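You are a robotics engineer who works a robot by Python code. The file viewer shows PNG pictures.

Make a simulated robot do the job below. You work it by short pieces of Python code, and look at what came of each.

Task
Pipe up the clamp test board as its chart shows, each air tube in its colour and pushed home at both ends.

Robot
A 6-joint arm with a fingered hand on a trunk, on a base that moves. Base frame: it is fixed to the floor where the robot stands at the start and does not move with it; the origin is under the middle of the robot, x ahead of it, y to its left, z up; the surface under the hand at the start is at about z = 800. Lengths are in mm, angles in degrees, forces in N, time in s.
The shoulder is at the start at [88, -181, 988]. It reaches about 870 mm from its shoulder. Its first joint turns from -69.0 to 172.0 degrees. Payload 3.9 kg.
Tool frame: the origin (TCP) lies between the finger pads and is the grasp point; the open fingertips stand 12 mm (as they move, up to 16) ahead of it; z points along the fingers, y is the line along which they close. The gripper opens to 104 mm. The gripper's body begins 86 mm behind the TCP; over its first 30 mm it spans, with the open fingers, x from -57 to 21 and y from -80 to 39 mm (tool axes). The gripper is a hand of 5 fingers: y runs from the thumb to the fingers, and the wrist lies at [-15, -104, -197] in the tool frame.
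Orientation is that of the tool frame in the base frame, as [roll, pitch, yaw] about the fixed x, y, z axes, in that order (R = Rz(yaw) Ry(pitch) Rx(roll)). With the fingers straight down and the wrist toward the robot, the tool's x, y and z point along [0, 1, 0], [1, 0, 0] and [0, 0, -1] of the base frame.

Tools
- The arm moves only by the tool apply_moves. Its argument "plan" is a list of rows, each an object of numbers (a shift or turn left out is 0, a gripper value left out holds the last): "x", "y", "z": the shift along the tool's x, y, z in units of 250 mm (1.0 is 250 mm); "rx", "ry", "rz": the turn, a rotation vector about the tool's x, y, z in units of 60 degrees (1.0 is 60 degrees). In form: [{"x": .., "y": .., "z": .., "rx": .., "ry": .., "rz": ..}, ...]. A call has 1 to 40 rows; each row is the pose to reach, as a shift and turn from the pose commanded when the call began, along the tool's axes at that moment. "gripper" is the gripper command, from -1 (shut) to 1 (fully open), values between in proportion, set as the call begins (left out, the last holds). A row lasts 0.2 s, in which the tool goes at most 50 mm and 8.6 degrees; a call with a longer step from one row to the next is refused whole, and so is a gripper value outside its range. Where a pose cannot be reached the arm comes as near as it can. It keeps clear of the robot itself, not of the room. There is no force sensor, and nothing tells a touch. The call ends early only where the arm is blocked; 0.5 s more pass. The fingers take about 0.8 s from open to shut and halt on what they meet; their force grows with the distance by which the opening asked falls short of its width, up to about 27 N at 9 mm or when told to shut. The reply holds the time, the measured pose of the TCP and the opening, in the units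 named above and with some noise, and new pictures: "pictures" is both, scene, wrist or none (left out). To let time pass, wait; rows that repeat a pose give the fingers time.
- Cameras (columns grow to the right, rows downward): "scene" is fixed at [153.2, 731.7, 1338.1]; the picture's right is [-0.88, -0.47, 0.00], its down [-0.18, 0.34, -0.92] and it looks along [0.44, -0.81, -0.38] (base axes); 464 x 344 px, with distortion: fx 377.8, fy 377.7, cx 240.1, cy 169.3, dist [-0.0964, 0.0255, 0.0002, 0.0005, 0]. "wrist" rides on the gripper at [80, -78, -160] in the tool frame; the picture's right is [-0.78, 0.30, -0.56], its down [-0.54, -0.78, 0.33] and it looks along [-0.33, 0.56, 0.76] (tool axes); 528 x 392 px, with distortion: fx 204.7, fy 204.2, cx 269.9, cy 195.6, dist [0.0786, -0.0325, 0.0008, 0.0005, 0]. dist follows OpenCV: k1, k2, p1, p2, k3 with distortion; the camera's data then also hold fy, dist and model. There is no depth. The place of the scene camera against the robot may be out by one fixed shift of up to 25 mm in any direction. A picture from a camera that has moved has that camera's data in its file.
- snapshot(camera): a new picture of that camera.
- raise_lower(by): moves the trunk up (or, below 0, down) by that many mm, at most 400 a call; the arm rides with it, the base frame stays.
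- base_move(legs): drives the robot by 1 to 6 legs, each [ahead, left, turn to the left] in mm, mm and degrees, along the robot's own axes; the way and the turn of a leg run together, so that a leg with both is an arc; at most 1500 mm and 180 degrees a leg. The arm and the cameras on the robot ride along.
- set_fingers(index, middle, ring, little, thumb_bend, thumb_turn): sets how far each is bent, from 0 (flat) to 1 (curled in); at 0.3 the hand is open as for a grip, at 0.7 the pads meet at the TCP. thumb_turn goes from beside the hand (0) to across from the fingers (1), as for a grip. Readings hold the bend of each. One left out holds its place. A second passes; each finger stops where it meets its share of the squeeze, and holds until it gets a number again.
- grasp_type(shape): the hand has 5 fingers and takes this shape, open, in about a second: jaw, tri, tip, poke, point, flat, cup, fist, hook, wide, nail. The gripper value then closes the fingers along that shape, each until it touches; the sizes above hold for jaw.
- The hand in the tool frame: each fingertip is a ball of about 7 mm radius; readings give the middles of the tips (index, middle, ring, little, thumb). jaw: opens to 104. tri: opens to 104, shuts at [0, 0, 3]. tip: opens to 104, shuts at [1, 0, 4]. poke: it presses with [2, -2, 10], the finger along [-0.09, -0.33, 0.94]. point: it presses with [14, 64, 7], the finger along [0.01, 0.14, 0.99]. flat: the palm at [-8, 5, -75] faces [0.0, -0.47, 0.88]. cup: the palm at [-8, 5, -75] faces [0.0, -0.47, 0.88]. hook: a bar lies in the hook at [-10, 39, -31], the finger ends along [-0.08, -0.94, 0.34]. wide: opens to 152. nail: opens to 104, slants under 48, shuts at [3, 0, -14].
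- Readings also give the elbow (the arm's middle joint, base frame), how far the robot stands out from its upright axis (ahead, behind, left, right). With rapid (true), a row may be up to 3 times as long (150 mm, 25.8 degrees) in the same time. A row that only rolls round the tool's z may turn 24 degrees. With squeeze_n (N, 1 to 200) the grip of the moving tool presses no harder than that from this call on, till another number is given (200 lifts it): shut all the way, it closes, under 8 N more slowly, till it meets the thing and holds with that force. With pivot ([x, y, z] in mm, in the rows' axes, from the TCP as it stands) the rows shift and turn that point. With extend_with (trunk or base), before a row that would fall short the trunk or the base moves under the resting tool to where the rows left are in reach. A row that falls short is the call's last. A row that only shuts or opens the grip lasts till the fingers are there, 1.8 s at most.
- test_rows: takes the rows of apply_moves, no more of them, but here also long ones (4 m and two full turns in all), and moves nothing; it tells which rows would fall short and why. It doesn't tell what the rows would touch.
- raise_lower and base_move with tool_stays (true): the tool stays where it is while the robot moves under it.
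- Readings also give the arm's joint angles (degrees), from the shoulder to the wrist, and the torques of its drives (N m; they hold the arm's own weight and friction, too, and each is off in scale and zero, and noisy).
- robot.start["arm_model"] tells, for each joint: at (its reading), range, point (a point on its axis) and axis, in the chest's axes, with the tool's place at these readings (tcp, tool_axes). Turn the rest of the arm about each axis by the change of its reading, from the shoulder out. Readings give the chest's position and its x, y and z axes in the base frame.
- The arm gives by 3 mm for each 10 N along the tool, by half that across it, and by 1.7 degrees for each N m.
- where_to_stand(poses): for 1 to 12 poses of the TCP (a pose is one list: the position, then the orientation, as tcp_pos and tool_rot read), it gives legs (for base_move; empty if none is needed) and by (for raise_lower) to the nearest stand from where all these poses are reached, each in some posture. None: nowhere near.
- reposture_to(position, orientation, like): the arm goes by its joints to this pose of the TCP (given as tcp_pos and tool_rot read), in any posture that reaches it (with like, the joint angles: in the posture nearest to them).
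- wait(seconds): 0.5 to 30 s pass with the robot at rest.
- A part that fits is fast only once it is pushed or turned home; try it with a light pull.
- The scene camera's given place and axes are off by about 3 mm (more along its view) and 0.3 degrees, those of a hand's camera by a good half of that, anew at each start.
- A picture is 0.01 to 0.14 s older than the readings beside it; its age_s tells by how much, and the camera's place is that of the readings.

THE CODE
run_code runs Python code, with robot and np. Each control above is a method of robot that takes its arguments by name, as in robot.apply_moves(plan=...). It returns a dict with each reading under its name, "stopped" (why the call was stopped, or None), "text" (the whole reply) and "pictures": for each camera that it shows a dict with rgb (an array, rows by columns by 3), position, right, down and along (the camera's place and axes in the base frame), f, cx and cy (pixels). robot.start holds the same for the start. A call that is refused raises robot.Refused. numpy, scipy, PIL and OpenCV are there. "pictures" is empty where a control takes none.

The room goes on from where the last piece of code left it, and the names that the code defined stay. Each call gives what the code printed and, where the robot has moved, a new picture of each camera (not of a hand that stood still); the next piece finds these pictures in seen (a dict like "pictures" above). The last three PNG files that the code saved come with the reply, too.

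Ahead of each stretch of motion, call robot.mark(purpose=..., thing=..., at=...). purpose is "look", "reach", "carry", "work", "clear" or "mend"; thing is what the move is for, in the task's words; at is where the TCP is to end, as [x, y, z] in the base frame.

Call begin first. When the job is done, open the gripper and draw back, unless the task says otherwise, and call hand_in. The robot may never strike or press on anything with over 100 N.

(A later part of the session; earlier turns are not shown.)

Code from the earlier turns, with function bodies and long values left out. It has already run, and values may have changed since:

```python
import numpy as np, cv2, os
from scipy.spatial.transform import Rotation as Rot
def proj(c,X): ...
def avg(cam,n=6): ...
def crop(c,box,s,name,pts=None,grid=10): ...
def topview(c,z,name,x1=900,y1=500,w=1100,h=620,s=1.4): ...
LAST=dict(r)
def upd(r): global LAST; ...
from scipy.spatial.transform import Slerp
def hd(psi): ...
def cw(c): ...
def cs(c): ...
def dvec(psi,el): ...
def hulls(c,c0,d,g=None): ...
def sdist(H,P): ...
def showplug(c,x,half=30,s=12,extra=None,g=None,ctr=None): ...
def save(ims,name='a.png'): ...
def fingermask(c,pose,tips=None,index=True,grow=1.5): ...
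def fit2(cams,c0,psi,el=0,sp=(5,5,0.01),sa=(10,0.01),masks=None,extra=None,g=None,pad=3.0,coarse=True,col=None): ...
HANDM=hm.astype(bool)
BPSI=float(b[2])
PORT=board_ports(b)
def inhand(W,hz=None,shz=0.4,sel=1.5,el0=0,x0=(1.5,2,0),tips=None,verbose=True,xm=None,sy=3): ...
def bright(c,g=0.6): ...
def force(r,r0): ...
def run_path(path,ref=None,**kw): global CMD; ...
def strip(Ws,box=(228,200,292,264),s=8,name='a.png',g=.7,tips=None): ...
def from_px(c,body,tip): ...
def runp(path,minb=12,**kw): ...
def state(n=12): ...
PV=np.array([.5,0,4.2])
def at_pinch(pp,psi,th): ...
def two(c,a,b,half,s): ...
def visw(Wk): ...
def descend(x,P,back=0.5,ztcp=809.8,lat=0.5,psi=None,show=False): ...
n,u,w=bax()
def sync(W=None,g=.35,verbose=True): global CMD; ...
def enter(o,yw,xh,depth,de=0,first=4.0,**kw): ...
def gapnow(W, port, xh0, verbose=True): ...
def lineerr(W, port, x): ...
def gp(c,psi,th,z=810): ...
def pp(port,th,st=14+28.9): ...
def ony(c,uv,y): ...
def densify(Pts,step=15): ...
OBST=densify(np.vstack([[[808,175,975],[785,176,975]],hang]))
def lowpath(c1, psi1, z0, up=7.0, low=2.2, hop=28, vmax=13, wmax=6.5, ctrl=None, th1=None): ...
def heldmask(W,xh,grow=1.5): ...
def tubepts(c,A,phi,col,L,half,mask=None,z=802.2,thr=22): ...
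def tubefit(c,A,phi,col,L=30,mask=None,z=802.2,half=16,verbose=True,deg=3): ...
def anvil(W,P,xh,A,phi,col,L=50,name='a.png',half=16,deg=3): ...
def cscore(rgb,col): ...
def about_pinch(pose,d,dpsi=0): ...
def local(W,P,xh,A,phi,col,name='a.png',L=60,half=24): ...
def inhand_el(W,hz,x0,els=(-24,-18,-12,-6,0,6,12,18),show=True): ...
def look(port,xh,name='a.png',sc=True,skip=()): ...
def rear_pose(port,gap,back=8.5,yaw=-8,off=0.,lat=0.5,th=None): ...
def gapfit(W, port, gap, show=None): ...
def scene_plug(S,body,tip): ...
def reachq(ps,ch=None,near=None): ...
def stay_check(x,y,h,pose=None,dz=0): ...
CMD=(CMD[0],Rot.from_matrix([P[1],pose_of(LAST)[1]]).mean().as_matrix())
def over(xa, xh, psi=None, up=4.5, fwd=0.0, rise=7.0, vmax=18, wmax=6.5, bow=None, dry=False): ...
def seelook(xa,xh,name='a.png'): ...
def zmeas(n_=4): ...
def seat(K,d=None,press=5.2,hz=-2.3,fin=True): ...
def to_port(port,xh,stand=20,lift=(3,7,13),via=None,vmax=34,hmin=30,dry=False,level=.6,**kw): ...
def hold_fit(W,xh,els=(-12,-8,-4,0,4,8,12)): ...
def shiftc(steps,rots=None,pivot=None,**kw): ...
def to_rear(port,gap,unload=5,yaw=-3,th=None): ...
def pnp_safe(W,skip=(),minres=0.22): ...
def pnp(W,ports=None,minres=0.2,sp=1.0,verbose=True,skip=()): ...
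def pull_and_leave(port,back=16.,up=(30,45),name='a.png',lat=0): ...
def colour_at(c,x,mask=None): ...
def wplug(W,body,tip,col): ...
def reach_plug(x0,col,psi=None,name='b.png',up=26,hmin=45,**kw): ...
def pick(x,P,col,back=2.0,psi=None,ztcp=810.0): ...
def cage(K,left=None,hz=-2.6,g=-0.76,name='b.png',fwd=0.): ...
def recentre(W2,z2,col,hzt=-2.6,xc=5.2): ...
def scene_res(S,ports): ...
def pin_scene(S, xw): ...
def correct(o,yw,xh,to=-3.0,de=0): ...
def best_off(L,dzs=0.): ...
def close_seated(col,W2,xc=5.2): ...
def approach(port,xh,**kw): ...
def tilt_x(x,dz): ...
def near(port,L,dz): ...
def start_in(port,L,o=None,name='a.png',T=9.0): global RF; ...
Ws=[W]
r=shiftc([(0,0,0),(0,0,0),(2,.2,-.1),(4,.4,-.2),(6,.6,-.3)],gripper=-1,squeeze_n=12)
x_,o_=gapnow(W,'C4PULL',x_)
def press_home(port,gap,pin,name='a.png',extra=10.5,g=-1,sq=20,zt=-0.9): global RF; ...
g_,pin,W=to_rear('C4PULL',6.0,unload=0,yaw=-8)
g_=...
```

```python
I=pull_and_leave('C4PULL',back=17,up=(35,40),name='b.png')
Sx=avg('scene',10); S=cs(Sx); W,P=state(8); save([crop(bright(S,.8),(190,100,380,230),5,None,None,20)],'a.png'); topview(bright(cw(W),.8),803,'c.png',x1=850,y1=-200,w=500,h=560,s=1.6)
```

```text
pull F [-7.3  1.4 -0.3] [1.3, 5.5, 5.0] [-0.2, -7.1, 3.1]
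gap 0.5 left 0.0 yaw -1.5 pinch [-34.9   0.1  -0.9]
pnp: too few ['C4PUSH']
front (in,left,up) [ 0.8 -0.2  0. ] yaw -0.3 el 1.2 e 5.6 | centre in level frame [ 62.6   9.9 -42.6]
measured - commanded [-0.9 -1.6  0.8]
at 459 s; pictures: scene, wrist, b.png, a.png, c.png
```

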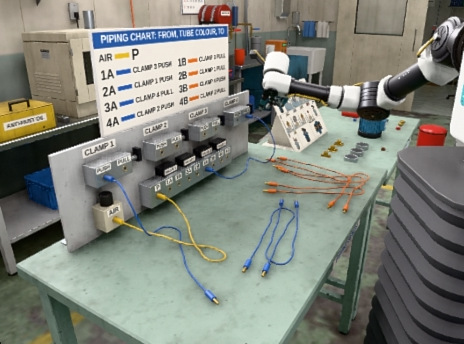

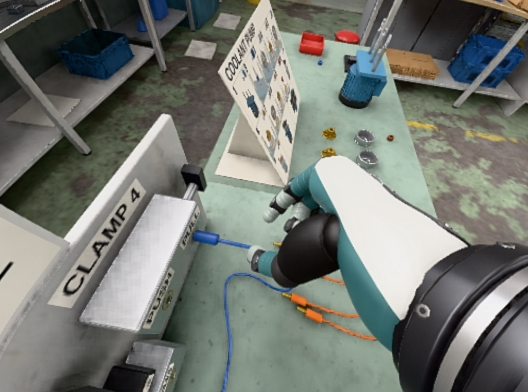

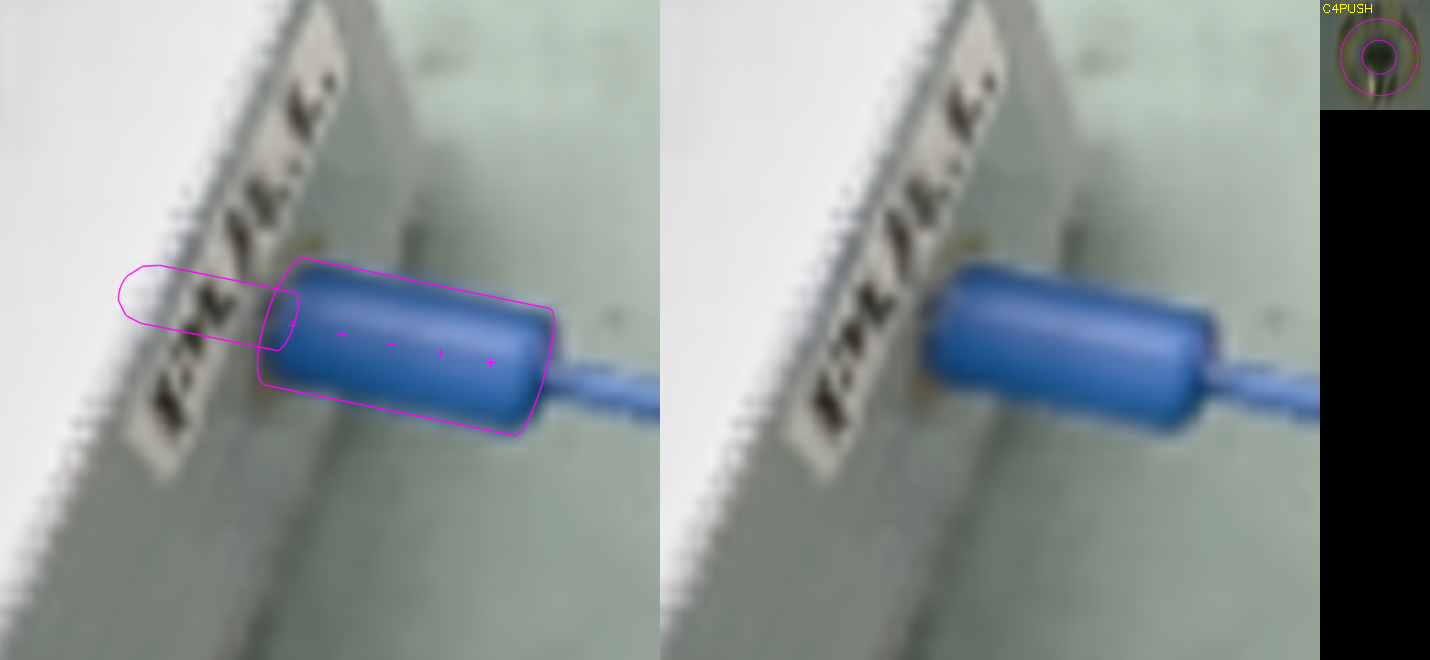

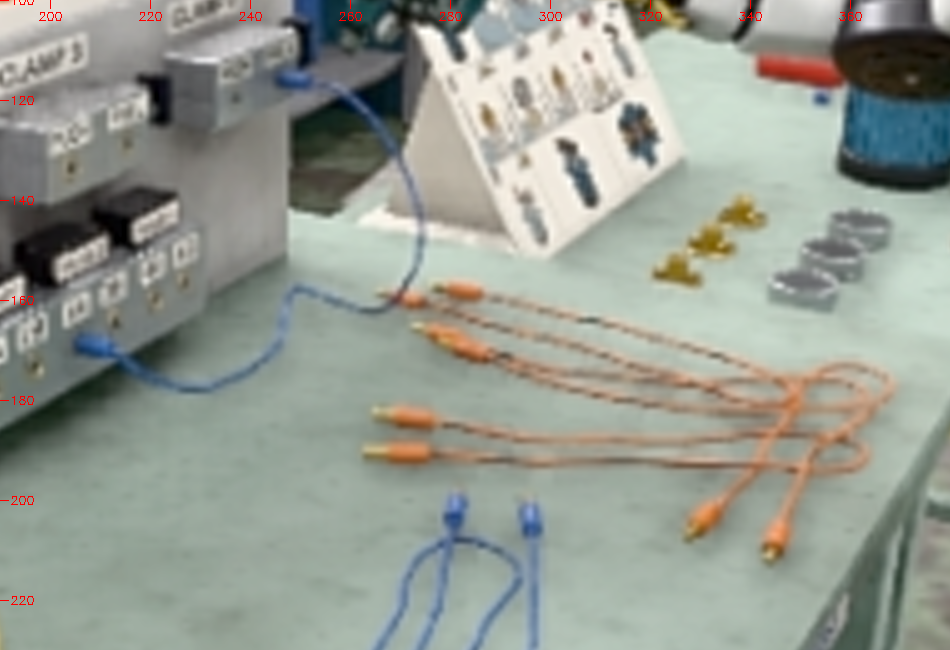

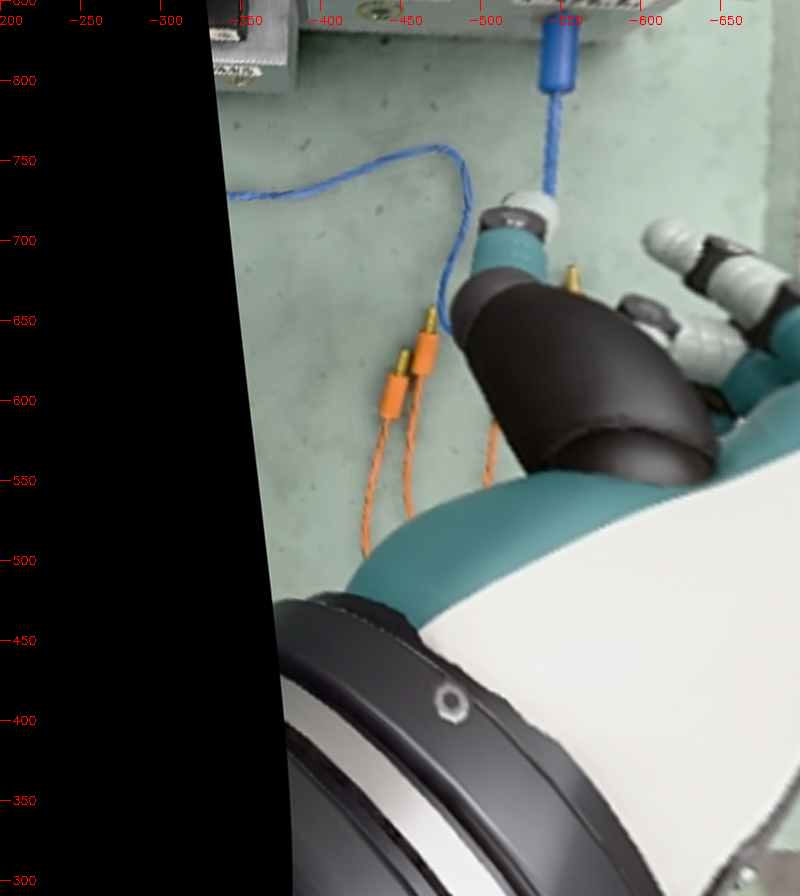

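```python
hang=ony(S,[(255,117),(264,123),(271,134),(274,147),(272,156)],-486);print(hang.round(0))
OB={'A':OBST.copy(),'D':densify(np.vstack([[[778,-486,975]],hang]))};OBST=np.vstack(list(OB.values()))
xF1=wplug(W,(315,316),(297,307),'o');xF2=wplug(W,(299,301),(283,294),'o')
print(reachq(gp(xF1,xF1[3],30)),reachq(pp('3B',30,22)),reachq(at_pinch(PORT['3B']-30*n,BPSI-8,30)))
THING='orange air tube for port 3B'
x,W,P=reach_plug(xF1,'o')
crop(bright(cw(W),.8),(170,140,350,300),6,'a.png',None,10);
```

```text
[[ 745. -486.  975.]
 [ 708. -486.  957.]
 [ 679. -486.  920.]
 [ 665. -486.  872.]
 [ 671. -486.  836.]]
plug [ 613.7 -452.7  -36.8] sd [0.3 0.3 0.8] e 25.4 colour o 
plug [ 629.9 -465.   -13.1] sd [0.2 0.1 0.7] e 11.0 colour o 
([12.0, 31.0, 0.0, 66.0, -13.0, -97.0, 154.0], 'mg 18 sv 77 board 116') ([38.0, 16.0, 0.0, 44.0, -34.0, -74.0, 129.0], 'mg 39 sv 64 board 14') ([41.0, 15.0, 0.0, 38.0, -36.0, -79.0, 137.0], 'mg 35 sv 55 board 20')
rows 7 ikerr 0.0 margin 13 sv 55 dq 5 board 70 table 40 q end [  11.   33.    0.   71.  -11. -101.  153.]
t 461.0 tcp [611.2, -448.9, 835.4] rot [179.7, -30.1, -36.5] open 26.7 stopped None
  q [10.7, 32.5, 0.0, 72.2, -11.5, -101.8, 153.0] base [24.7, -58.5, 28.0] trunk [-384.0, 73.0]
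  bend [0.6, 0.93, 0.95, 0.96, 0.59, 1.0] tips [[0.0, 19.9, 4.0], [-8.1, -3.5, -47.2], [-24.5, -7.0, -55.4], [-35.9, -9.2, -63.0], [0.2, -20.7, 3.3]]
plug [ 606.4 -459.5  806.3  -14.1    0. ] e 23.8 hand [ 611.5 -449.5  835.5]
measured - commanded [-0.4  2.1 -1. ]
Traceback (most recent call last):
  File "code252", line 6, in <module>
    x,W,P=reach_plug(xF1,'o')
          ~~~~~~~~~~^^^^^^^^^
  File "code233", line 17, in reach_plug
    assert colour_at(cw(W),x)==col and abs(x[3]-x0[3])<9 and np.linalg.norm(x[:2]-x0[:2])<8,'plug not found'
           ^^^^^^^^^^^^^^^^^^^^^^^^^^^^^^^^^^^^^^^^^^^^^^^^^^^^^^^^^^^^^^^^^^^^^^^^^^^^^^^^
AssertionError: plug not found
at 461 s; pictures: scene, wrist, b.png
```

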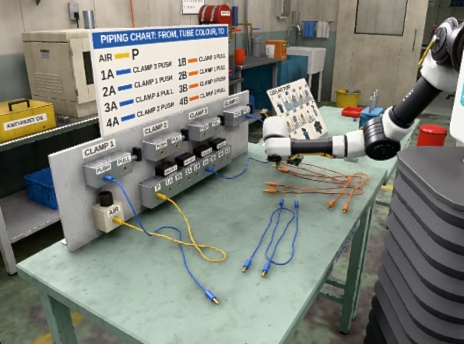

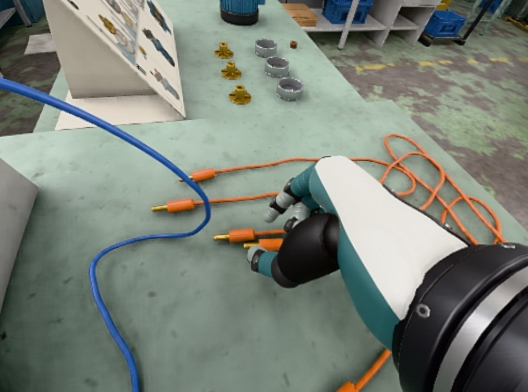

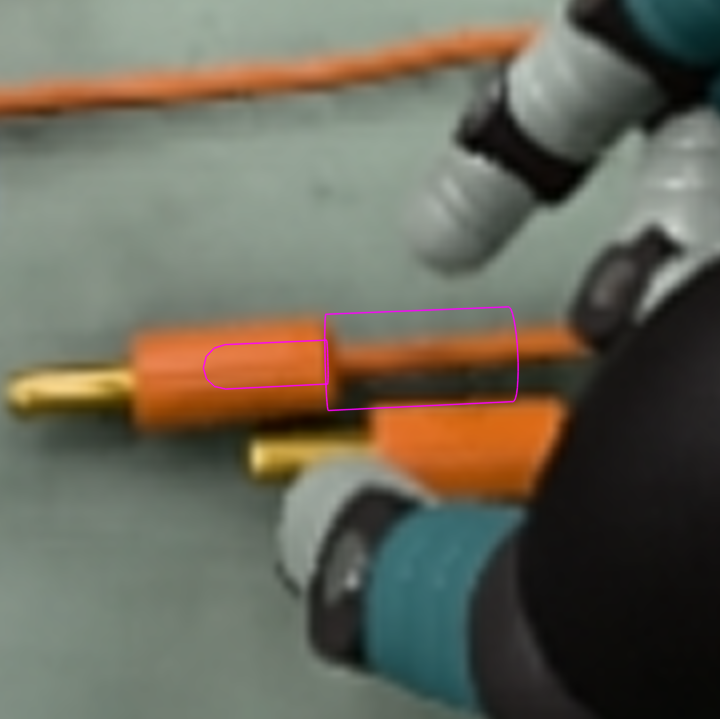

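```python
W,P=state(10);c=cw(W);m=fingermask(c,P)|(HANDM&(np.mgrid[:392,:528][1]>280))
def plugmask(c,x,grow=1.0):
    yy,xx=np.mgrid[:392,:528];Pp=np.c_[xx.ravel(),yy.ravel()];ctr=proj(c,x[:3])[0];sub=(abs(Pp[:,0]-ctr[0])<70)&(abs(Pp[:,1]-ctr[1])<70);mm_=np.zeros(len(Pp),bool)
    for H in hulls(c,x[:3],dvec(x[3],x[4]),None):mm_[sub]|=sdist(H,Pp[sub])<grow
    return mm_.reshape(392,528)
a,ps=from_px(c,(242,235.5),(214,238));xF2=np.r_[a,ps,0];a,ps=from_px(c,(271.5,245),(244,246));xF1=np.r_[a,ps,0];print(xF2,xF1)
for k in range(2):
    xF2,sd,e=fit2([c],xF2[:3],xF2[3],masks=[m|plugmask(c,xF1)],coarse=False);print('F2',xF2,e)
    xF1,sd,e=fit2([c],xF1[:3],xF1[3],masks=[m|plugmask(c,xF2)],coarse=False,sa=(3,.01));print('F1',xF1,e)
xG1=wplug(W,(181,206),(153,209),'o');xG2=wplug(W,(204,175),(180,181),'o')
save([two(c,xF2,xF1,50,8)],'a.png');t_=xF1[:3]+26*hd(xF1[3])-xF2[:3];print('tip of F1 from F2: ahead',t_@hd(xF2[3]),'left',t_@hd(xF2[3]+90))
```

```text
[ 630.3 -463.5  806.3  -11.7    0. ] [ 603.6 -444.3  806.3  -15.1    0. ]
F2 [ 630.6 -464.8  806.3  -10.8    0. ] 8.177194592780673
F1 [ 604.3 -445.7  806.3  -13.9    0. ] 11.069514073052783
F2 [ 630.6 -464.8  806.3  -10.8    0. ] 7.972985220872237
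F1 [ 604.3 -445.7  806.3  -13.9    0. ] 11.073338570974672
plug [ 685.7 -519.3   -5.6] sd [0.1 0.1 0.3] e 8.6 colour o 
plug [ 655.4 -557.     2.1] sd [0.1 0.1 0.5] e 21.9 colour o 
tip of F1 from F2: ahead -3.4707653329148327 left 12.440172184835507
at 461 s; pictures: a.png
```

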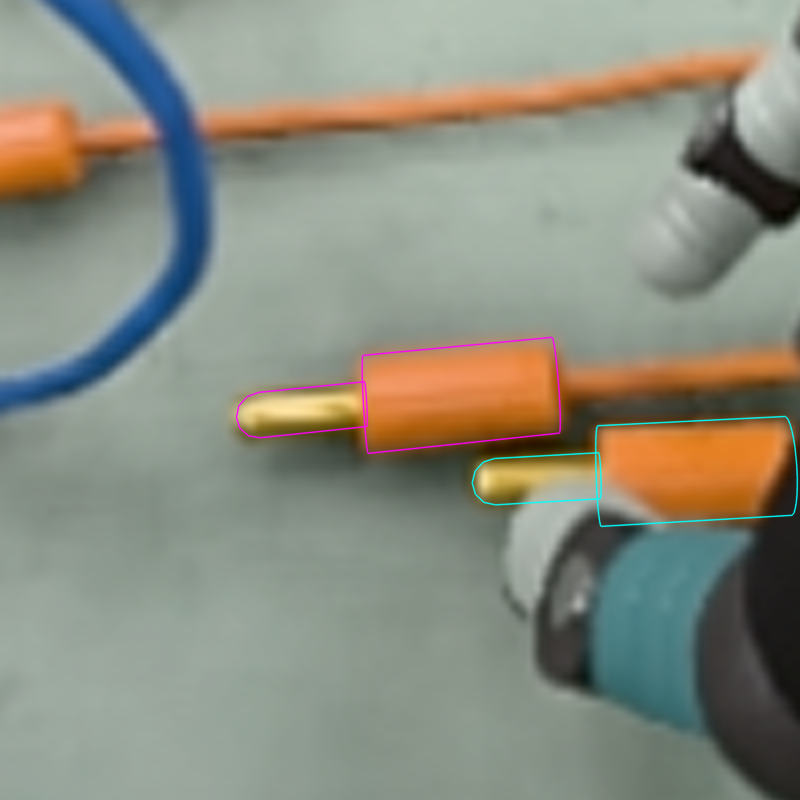

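```python
def pick(x,P,col,back=2.0,psi=None,ztcp=810.0):
    r=descend(x,P,back=back,ztcp=ztcp,psi=psi,lat=0.8)
    r=upd(robot.apply_moves(plan=[dict(x=0)]*6,gripper=-1,squeeze_n=8))
    W,P=state(8);xh,ct,m=inhand(W,hz=float(np.clip(806.35-(P[0][2]+r['tcp_pos'][2])/2,-6.3,-5.5)),x0=(3+back,2.5,0));print('visw %.1f'%visw(W)[3],'z',r['tcp_pos'][2],P[0][2],r['fingertips'][0],r['fingertips'][4])
    save([showplug(bright(ct,.8),xh,36,8)],'c.png')
    assert colour_at(ct,xh,m)==col and r['fingertips'][0][1]-r['fingertips'][4][1]>17,'nothing in the pinch'
    return xh,W,P
robot.mark(purpose='reach',thing=THING,at=gp(xF2,xF2[3],30,810)[0].round(0).tolist())
g=gp(xF2[:3]+6.5*hd(xF2[3]),xF2[3],30,826);a=CMD;sl=Slerp([0,1],Rot.from_matrix([a[1],g[1]]))
r=runp([(a[0]+(g[0]-a[0])*f,sl(f).as_matrix()) for f in (.25,.55,.82,1)]);W,P=state(8);c=cw(W);m=fingermask(c,P)|(HANDM&(np.mgrid[:392,:528][1]>280))
xF2,sd,e=fit2([c],xF2[:3],xF2[3],masks=[m|plugmask(c,xF1)],coarse=False);print('F2',xF2,e);sync(W)
xh,W,P=pick(xF2,P,'o',back=-6.0)
```

```text
rows 4 ikerr 0.0 margin 18 sv 79 dq 6 board 119 table 30 q end [ -1.  39.   0.  79.  -7. -81. 140.]
t 462.3 tcp [634.3, -466.0, 825.6] rot [-179.9, -29.9, -10.8] open 26.7 stopped None
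  q [-2.0, 39.8, 0.0, 79.9, -6.4, -81.8, 140.7] base [24.7, -58.5, 28.0] trunk [-384.0, 73.0]
  bend [0.6, 0.93, 0.95, 0.96, 0.59, 1.0] tips [[0.0, 19.9, 4.0], [-8.1, -3.5, -47.2], [-24.5, -7.0, -55.4], [-35.9, -9.2, -63.0], [0.2, -20.7, 3.3]]
F2 [ 630.4 -465.2  806.3  -10.2    0. ] 7.926588580764618
measured - commanded [-0.2 -0.2 -0.3]
in hand [-2.9  1.1 -5.5  2.3  0. ] tip [26.   2.3 -5.5] e 10.0
visw 6.3 z 811.1 812.1713063957928 [1.3, 9.9, 3.1] [2.4, -12.4, 1.8]
at 465 s; pictures: scene, wrist, c.png
```

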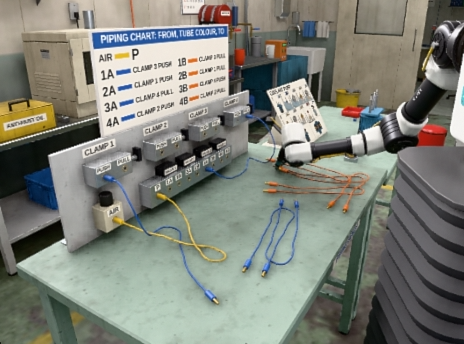

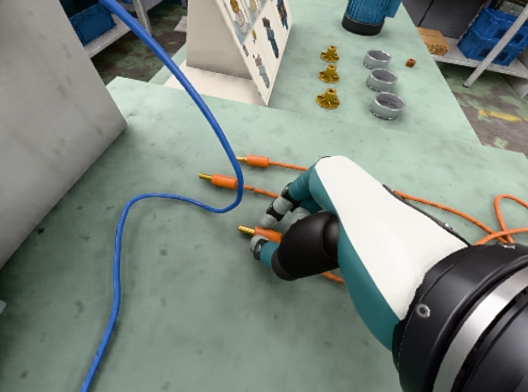

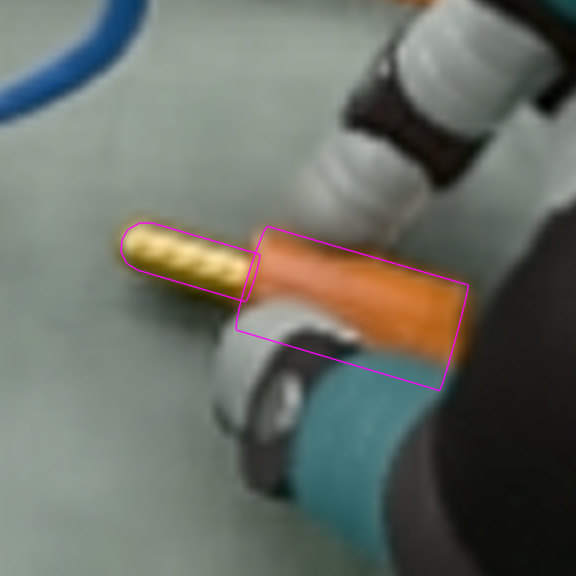

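```python
robot.mark(purpose='carry',thing='orange plug onto its neighbour, to seat it in the pinch',at=[xF1[0]+2,xF1[1]-2,829])
r=over(xF1,xh,rise=3,up=5.5,fwd=-1.5);K=seelook(xF1,xh)
```

```text
rows 8 ikerr 0.0 margin 25 sv 79 dq 4 board 129 table 16 q end [ -3.  37.   0.  85.  -8. -90. 145.]
t 467.9 tcp [605.6, -447.1, 829.9] rot [-179.6, -29.8, -16.4] open 12.1 stopped None
  q [-4.0, 37.8, 0.0, 86.2, -7.5, -90.5, 145.4] base [24.7, -58.5, 28.0] trunk [-384.0, 73.0]
  bend [0.68, 0.98, 1.0, 1.0, 0.66, 1.0] tips [[1.3, 9.9, 3.1], [-9.7, -4.3, -54.9], [-25.1, -3.9, -62.0], [-36.1, -7.6, -68.0], [0.1, -12.1, 1.8]]
visw 6.4 anvil [ 603.8 -445.8  -13.9] sd [0.4 0.4] held [ 604.2 -444.4  824.6] -13.8 | ahead 0.1 left 1.4 z 829.9 830.1289765810671 830.0384164984137
at 468 s; pictures: scene, wrist, a.png
```

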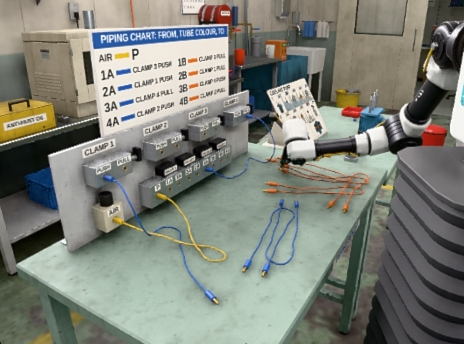

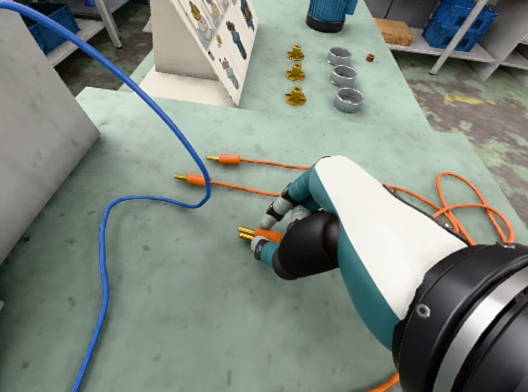

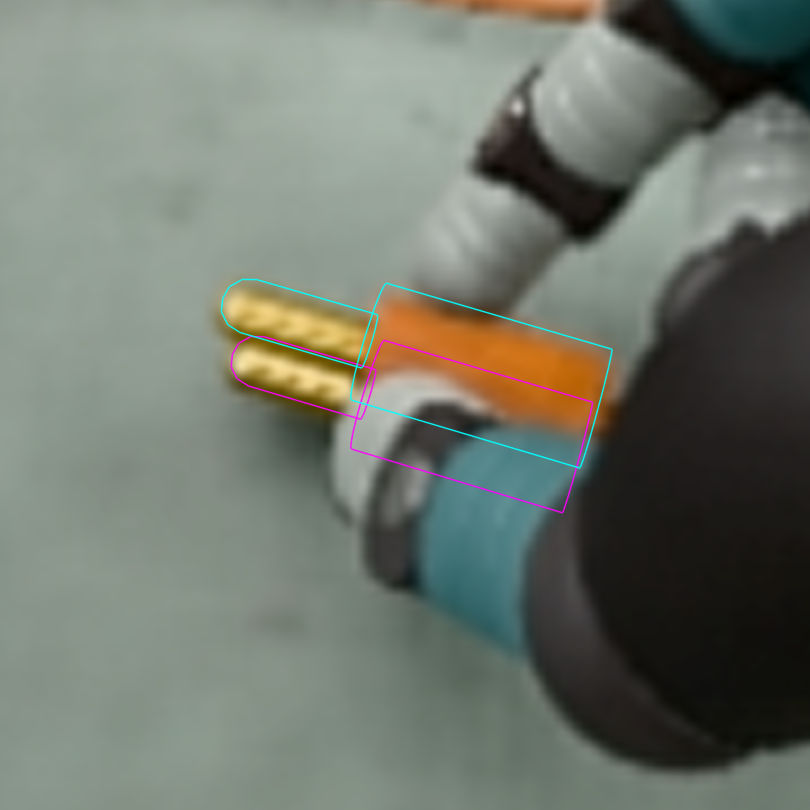

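```python
z2,W2=cage(K,left=1.5,hz=-2.9,fwd=-6.5)
x,ct,m=inhand(W2,hz=819.05-z2,x0=(4,1.5,0))
```

```text
contact z 825.1 (expected 824.5) -> hz -3.4 [0.3, 10.8, 4.3] [0.4, -12.5, 3.1] visw 8.8
in hand [-1.6  1.8 -3.5  2.9 -0.1] tip [27.3  3.2 -3.5] e 13.2
at 470 s; pictures: scene, wrist, b.png
```

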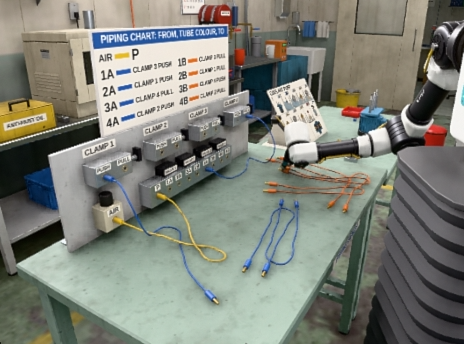

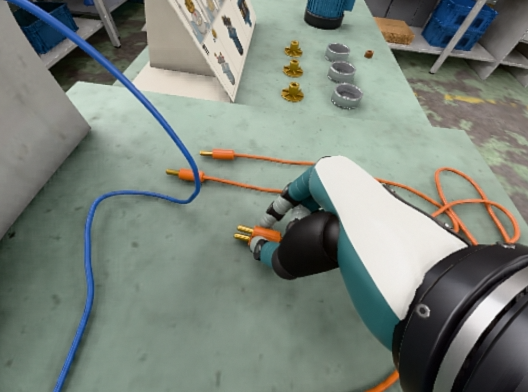

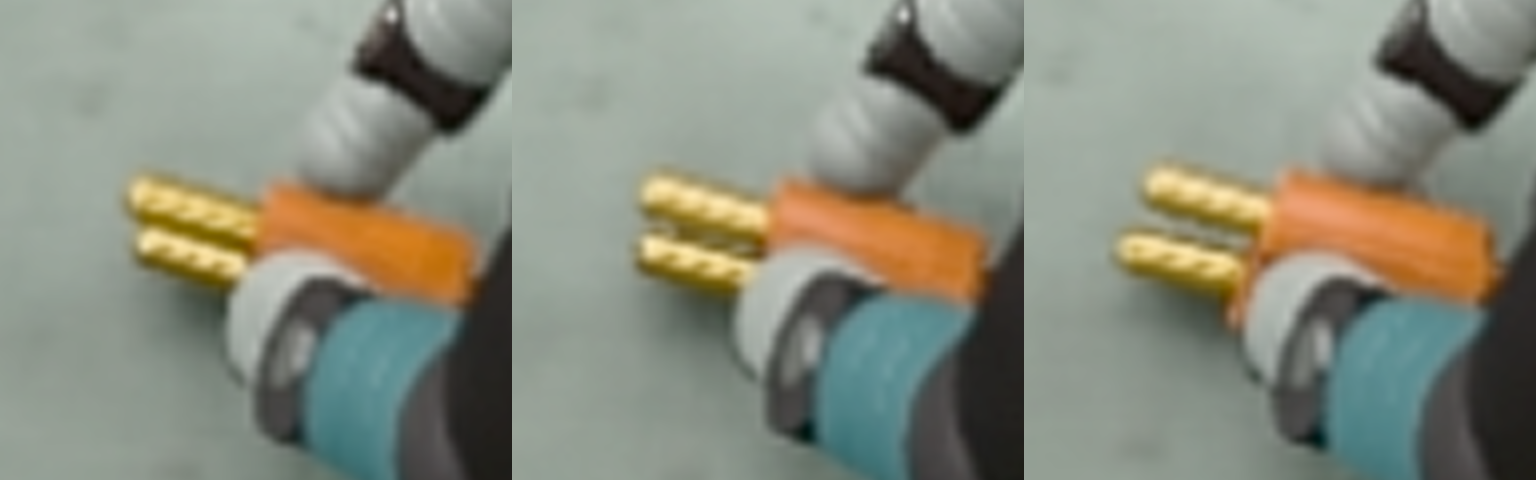

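```python
a=xF1[3];p0,R_=CMD;sh=-6.5*hd(a)+1.3*hd(a+90)
r=run_path([(p0+1.3*hd(a+90)*.5,R_),(p0+1.3*hd(a+90),R_),(p0+sh*.5,R_),(p0+sh,R_)],gripper=-0.695);z2,W2=zmeas(8)
print('hz %.1f'%(819.05-z2),r['fingertips'][0],r['fingertips'][4],visw(W2));x,ct,m=inhand(W2,hz=819.05-z2,x0=(4,1.,0));strip([W2],box=(222,204,286,264),s=10,name='b.png')
```

```text
hz -2.6 [1.8, 12.6, 3.7] [0.7, -13.1, 2.4] [258.5 225.9 236.4  10.5]
in hand [ 3.9  2.3 -2.6 11.6 -0.1] tip [32.2  8.1 -2.6] e 15.8
at 472 s; pictures: scene, wrist, b.png
```

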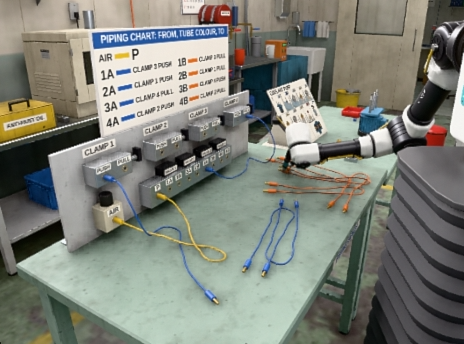

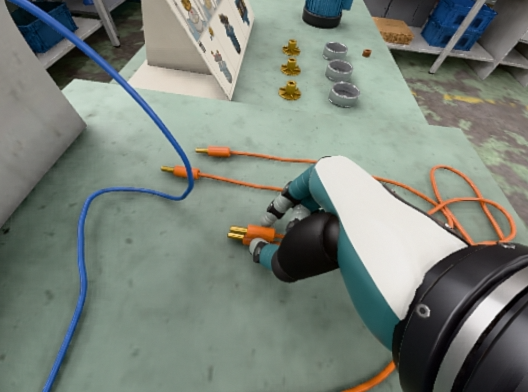

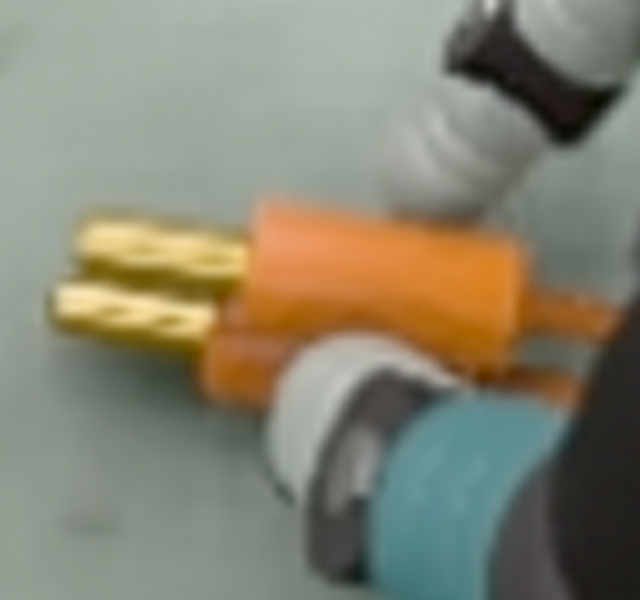

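```python
def close_seated(col,W2,xc=5.2):
    r=upd(robot.apply_moves(plan=[dict(x=0)]*4,gripper=-1,squeeze_n=8));z,W1=zmeas(8);hz=818.95-z
    xh,ct,m=inhand(W1,hz=hz,x0=(xc,1.8,2));vw=visw(W1)[3];print('hz %.1f'%hz,r['fingertips'][0],r['fingertips'][4],'visw %.1f'%vw);strip([W2,W1],box=(222,204,286,264),s=8,name='b.png')
    assert colour_at(ct,xh,m)==col and r['fingertips'][0][1]-r['fingertips'][4][1]>15 and 7.2<vw<10.3,'grip not good'
    xh[3]=np.clip(xh[3],-4,4);xh[1]=min(xh[1],2.4);return xh
xh=close_seated('o',W2)
L,dz=approach('3B',xh,lift=(3,8,16,26),vmax=28)
```

```text
in hand [ 4.1  2.5 -2.5 11.3 -0.1] tip [32.4  8.2 -2.6] e 16.6
hz -2.6 [3.2, 11.0, 4.3] [0.0, -11.6, 2.6] visw 8.7
rows 17 ikerr 0.0 margin 21 sv 73 dq 5 board 42 table 29 q end [ 33.  15.   0.  53. -34. -81. 131.]
t 477.5 tcp [739.1, -266.1, 857.6] rot [-179.6, -30.0, -6.8] open 9.1 stopped None
  q [32.2, 15.4, 0.0, 54.4, -33.1, -82.1, 131.0] base [24.7, -58.5, 28.0] trunk [-384.0, 73.0]
  bend [0.67, 1.0, 1.0, 1.0, 0.66, 1.0] tips [[0.9, 10.3, 3.3], [-7.9, -2.2, -58.8], [-25.8, -5.1, -65.0], [-37.2, -5.8, -71.3], [0.0, -11.6, 2.6]]
measured - commanded [ 0.  -0.7 -0.8]
pitch {-12: np.float64(9.06), -8: np.float64(8.08), -4: np.float64(7.42), 0: np.float64(7.0), 4: np.float64(6.8), 8: np.float64(7.18), 12: np.float64(7.25)} yaw [ 1.4  3.2  4.8  6.6  8.3 10.2 12. ]
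pnp [-0.6 -0.  -0.8] {'2B': [0.0, -0.1], '3B': [0.1, 0.3], '4A': [-0.2, 0.5], '4B': [0.1, -0.4], 'C3PUSH': [-0.1, -0.0], 'C3PULL': [0.0, -0.1]}
in hand [ 3.6  1.6 -2.5  6.6  0. ] visw 9.2 | tip kin [-20.6  -0.2  -0.7] pnp [-20.2  -0.1  -0.8] yaw 2.6 el 0.1 | centre off axis [-1.3 -0.9]
pin above fit 0.3 mm (contrast 32)
at 478 s; pictures: scene, wrist, b.png, c.png
```

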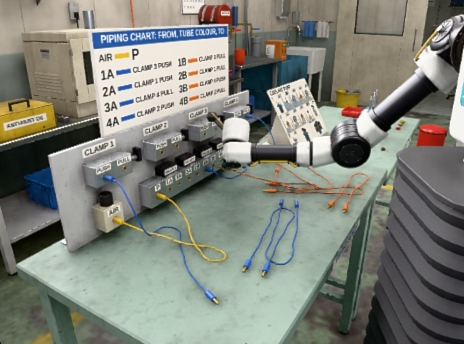

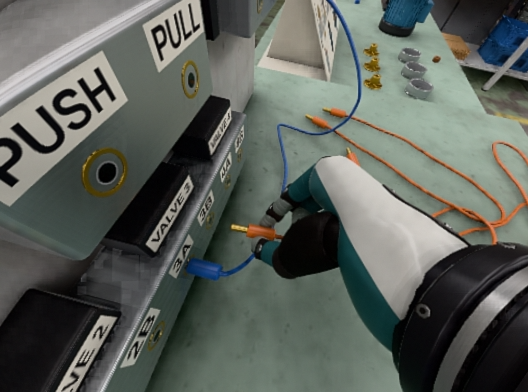

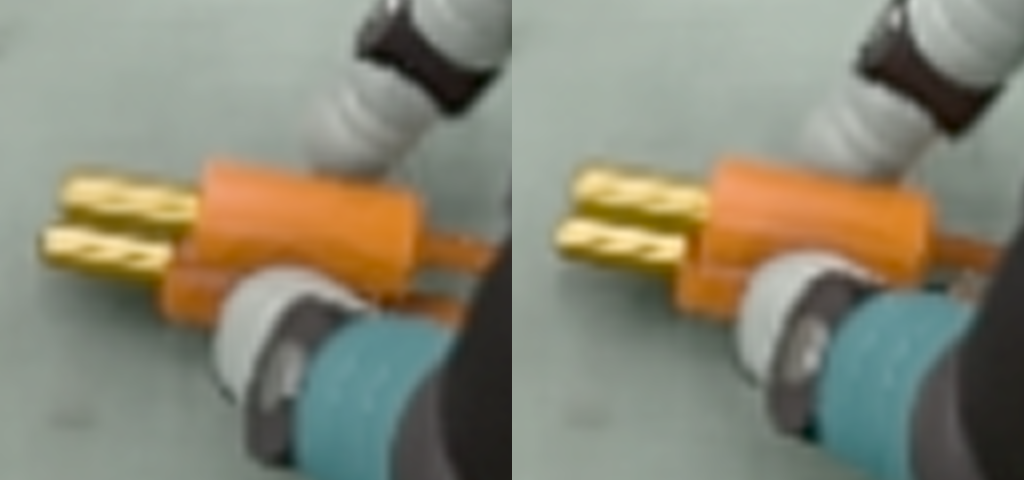

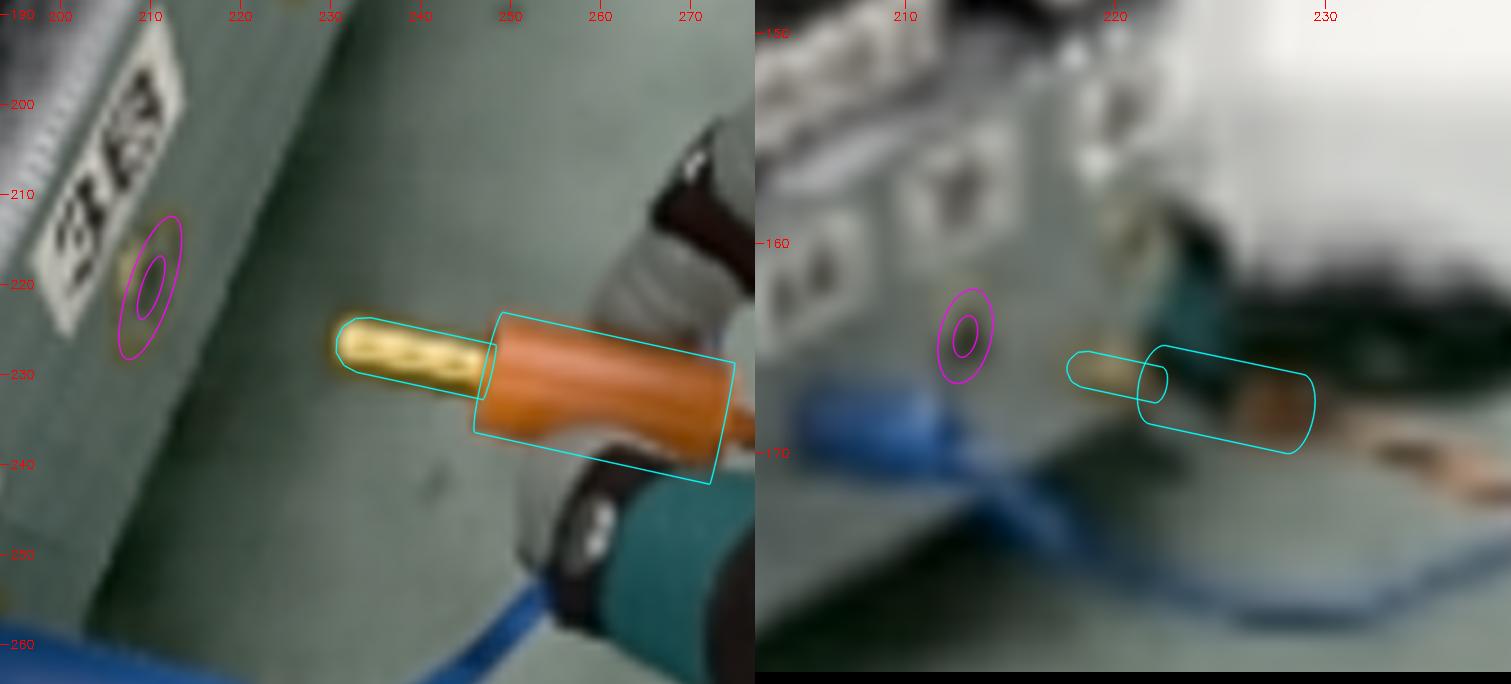

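```python
def start_in(port,L,o=None,name='a.png',want=8.0,dyaw=-1.5):
    global RF
    xh=L['x'];RF=LAST;o=best_off(L) if o is None else np.array(o);vw=visw(L['W'])[3];sq=12 if vw<9.3 else 10 if vw<9.9 else 8
    r=enter(o*[1,1.1,1.2],np.clip(L['yaw'],-3,3)*.7,xh,3.0)
    W,P=state(8);x_,o_=gapnow(W,port,xh);F=force(r,RF);le=lineerr(W,port,x_);print('F',F,'line',le);Ws=[W]
    if o_[0]>1.5 and abs(x_[0]-xh[0])<1.5 and F[0]<4:
        robot.mark(purpose='work',thing='push the plug into port '+port,at=(CMD[0]+7*n).round(0).tolist())
        for k,T in enumerate((5.5,5.5,4.0)):
            l=-np.clip((le[1]-o_[1]),-1.5,1.5)*.7+.1*T;v=-np.clip(le[2],-1.5,1.5)*.5;fs=(.35,.7,1);kw=dict(gripper=-1,squeeze_n=sq) if k==1 and sq>8 else {}
            r=shiftc([(T*f,l*f,v*f) for f in fs],[(dyaw*f*(k<2),0) for f in fs],PV,**kw)
            W,P=state(8);x_,o_=gapnow(W,port,x_);le=lineerr(W,port,x_);print('F',force(r,RF),'line',le,r['fingertips'][0],r['fingertips'][4]);Ws.append(W)
            if o_[0]>want or not 6.6<visw(W)[3]<10.8 or x_[0]<xh[0]-5:break
    strip(Ws,box=(216,200,292,262),s=5,name=name);return x_,o_
L['yaw']*=.6
L,dz=near('3B',L,0.5)
o=best_off(L);print(o)
if np.abs(o[1:]).max()<1.7 and abs(dz)<2:x_,o_=start_in('3B',L,dyaw=0);print(LAST['joint angles'])
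```

```text
pnp [-0.9  0.3 -0.2] {'2B': [0.1, 0.1], '3B': [0.1, -0.9], 'C3PUSH': [-0.2, 0.2], 'C3PULL': [0.1, 0.1]}
in hand [ 3.6  1.5 -2.5  7.2  1. ] visw 9.2 | tip kin [-3.5  0.   0. ] pnp [-3.2 -0.3  0.2] yaw 1.3 el 0.3 | centre off axis [-0.9  0.1]
pin above fit -0.2 mm (contrast 17)
[-3.3 -0.2  0.1]
in hand [ 3.2  1.3 -2.5  6.7  1.1] depth 2.4 tip off [-0.8 -0.6] yaw -0.2 visw 9.3
F [-0.1  0.9  0.6] line [ 2.4 -0.7 -0.7]
in hand [ 2.7  1.2 -2.5  7.1  1.1] depth 5.3 tip off [-0.5  1.2] yaw 0.2 visw 9.3
F [3.3 1.5 0.8] line [ 5.3 -0.6  1.1] [0.9, 10.3, 3.3] [-0.5, -11.4, 1.7]
in hand [ 2.3  0.3 -2.5  5.8  1.1] depth 9.7 tip off [-0.9 -0.4] yaw -1.1 visw 9.0
F [ 6.   1.8 -0.2] line [ 9.7 -0.4 -0.5] [0.9, 10.3, 3.3] [-0.3, -10.0, 1.4]
[44.4, 15.0, 0.0, 33.6, -36.1, -76.5, 135.9]
at 481 s; pictures: scene, wrist, c.png, a.png
```

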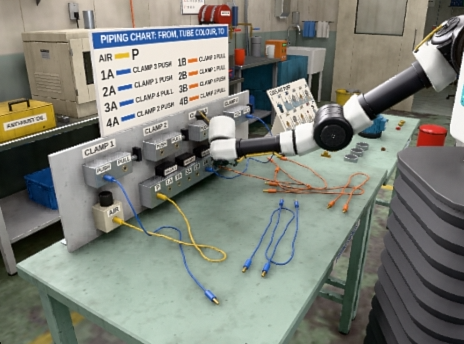

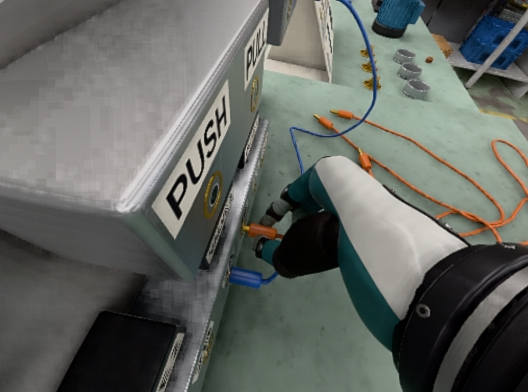

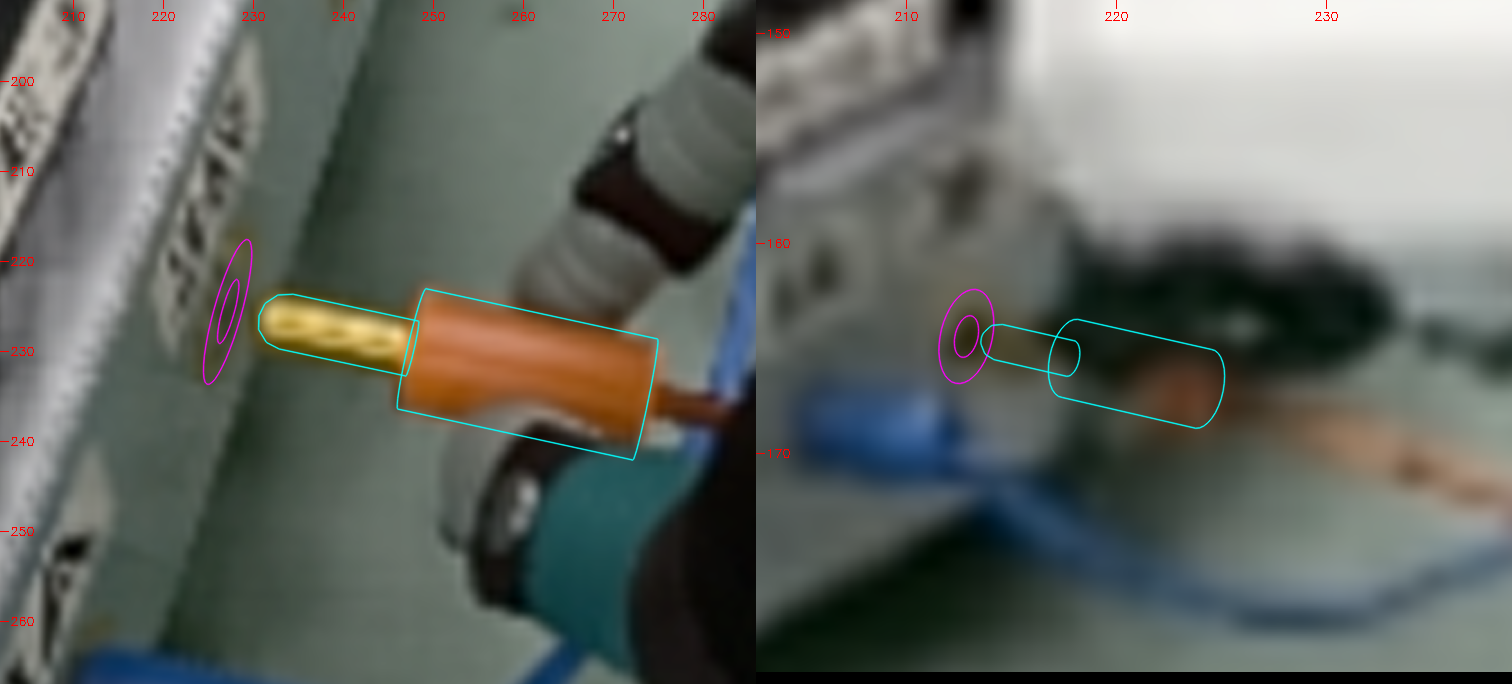

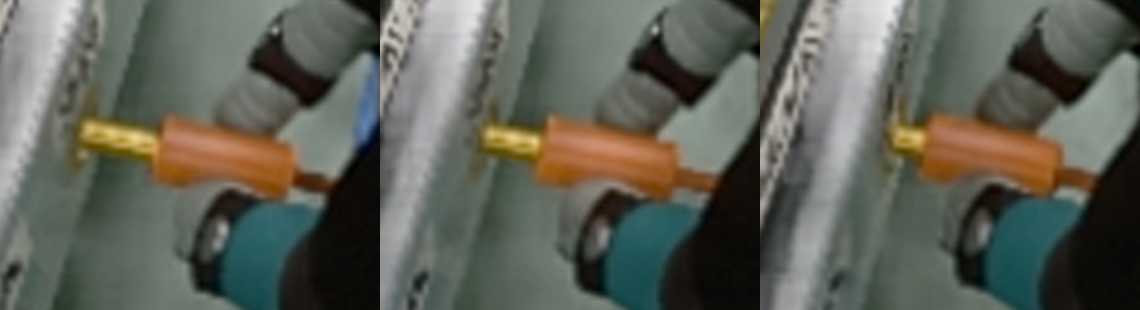

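```python
def finish(port,depth,yaw=-8,up=(30,45),zt=-1.0,lat=0):
    robot.mark(purpose='reach',thing='tube behind the plug in port '+port,at=rear_pose(port,16.4-depth)[0].round(0).tolist())
    g_,pin,W=to_rear(port,16.4-depth,unload=4.5,yaw=yaw)
    assert abs(pin[1])<3 and abs(pin[2])<3 and -pin[0]>g_+25+6 and g_<11,'check the plug'
    g_,F=press_home(port,g_,pin,zt=zt);sep=LAST['fingertips'][0][1]-LAST['fingertips'][4][1]
    if sep>9 and F[0]>5 and (g_>1.4 or F[0]<17):
        r=shiftc([(1.7,.3,.15),(3.4,.6,.3)]);W,P=state(8);F=force(r,RF);print('F',F);g_=gapfit(W,port,0.5);sep=LAST['fingertips'][0][1]-LAST['fingertips'][4][1]
    assert g_<1.5 and F[0]>16 and 9<sep<19,'not home'
    return pull_and_leave(port,back=7.5+.42*F[0],up=up,name='b.png',lat=lat)
I=finish('3B',o_[0],yaw=-7)
Sx=avg('scene',10);S=cs(Sx);W,P=state(8);crop(bright(cw(W),.8),(200,0,528,280),4,'c.png',None,20);
```

```text
gap 5.5 left -0.7 yaw -0.6 pinch [-39.6  -1.6   1.4]
[0.5, 7.3, 4.5] [-0.4, -9.4, 2.6]
F [20.7  1.6 -0.6] [1.3, 6.1, 5.5] [-0.6, -7.4, 3.5]
gap 0.5 left 0.0 yaw -0.9 pinch [-29.4  -0.5  -1. ]
pull F [-4.6  1.1 -0.7] [1.7, 5.9, 5.4] [0.0, -8.6, 3.4]
gap -1.2 left -0.4 yaw -2.1 pinch [-33.3  -0.9  -1.3]
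pnp [-0.  -1.2 -0.3] {'2B': [0.0, 0.2], '4A': [0.0, 0.2], 'C3PUSH': [-0.0, -0.2], 'C3PULL': [0.1, -0.3], 'C4PUSH': [-0.2, 0.2]}
front (in,left,up) [0.6 0.  0. ] yaw -0.4 el 2.6 e 7.0 | centre in level frame [ 58.7   7.2 -46.9]
measured - commanded [-1.9 -0.2 -0.7]
at 490 s; pictures: scene, wrist, a.png, b.png, c.png
```

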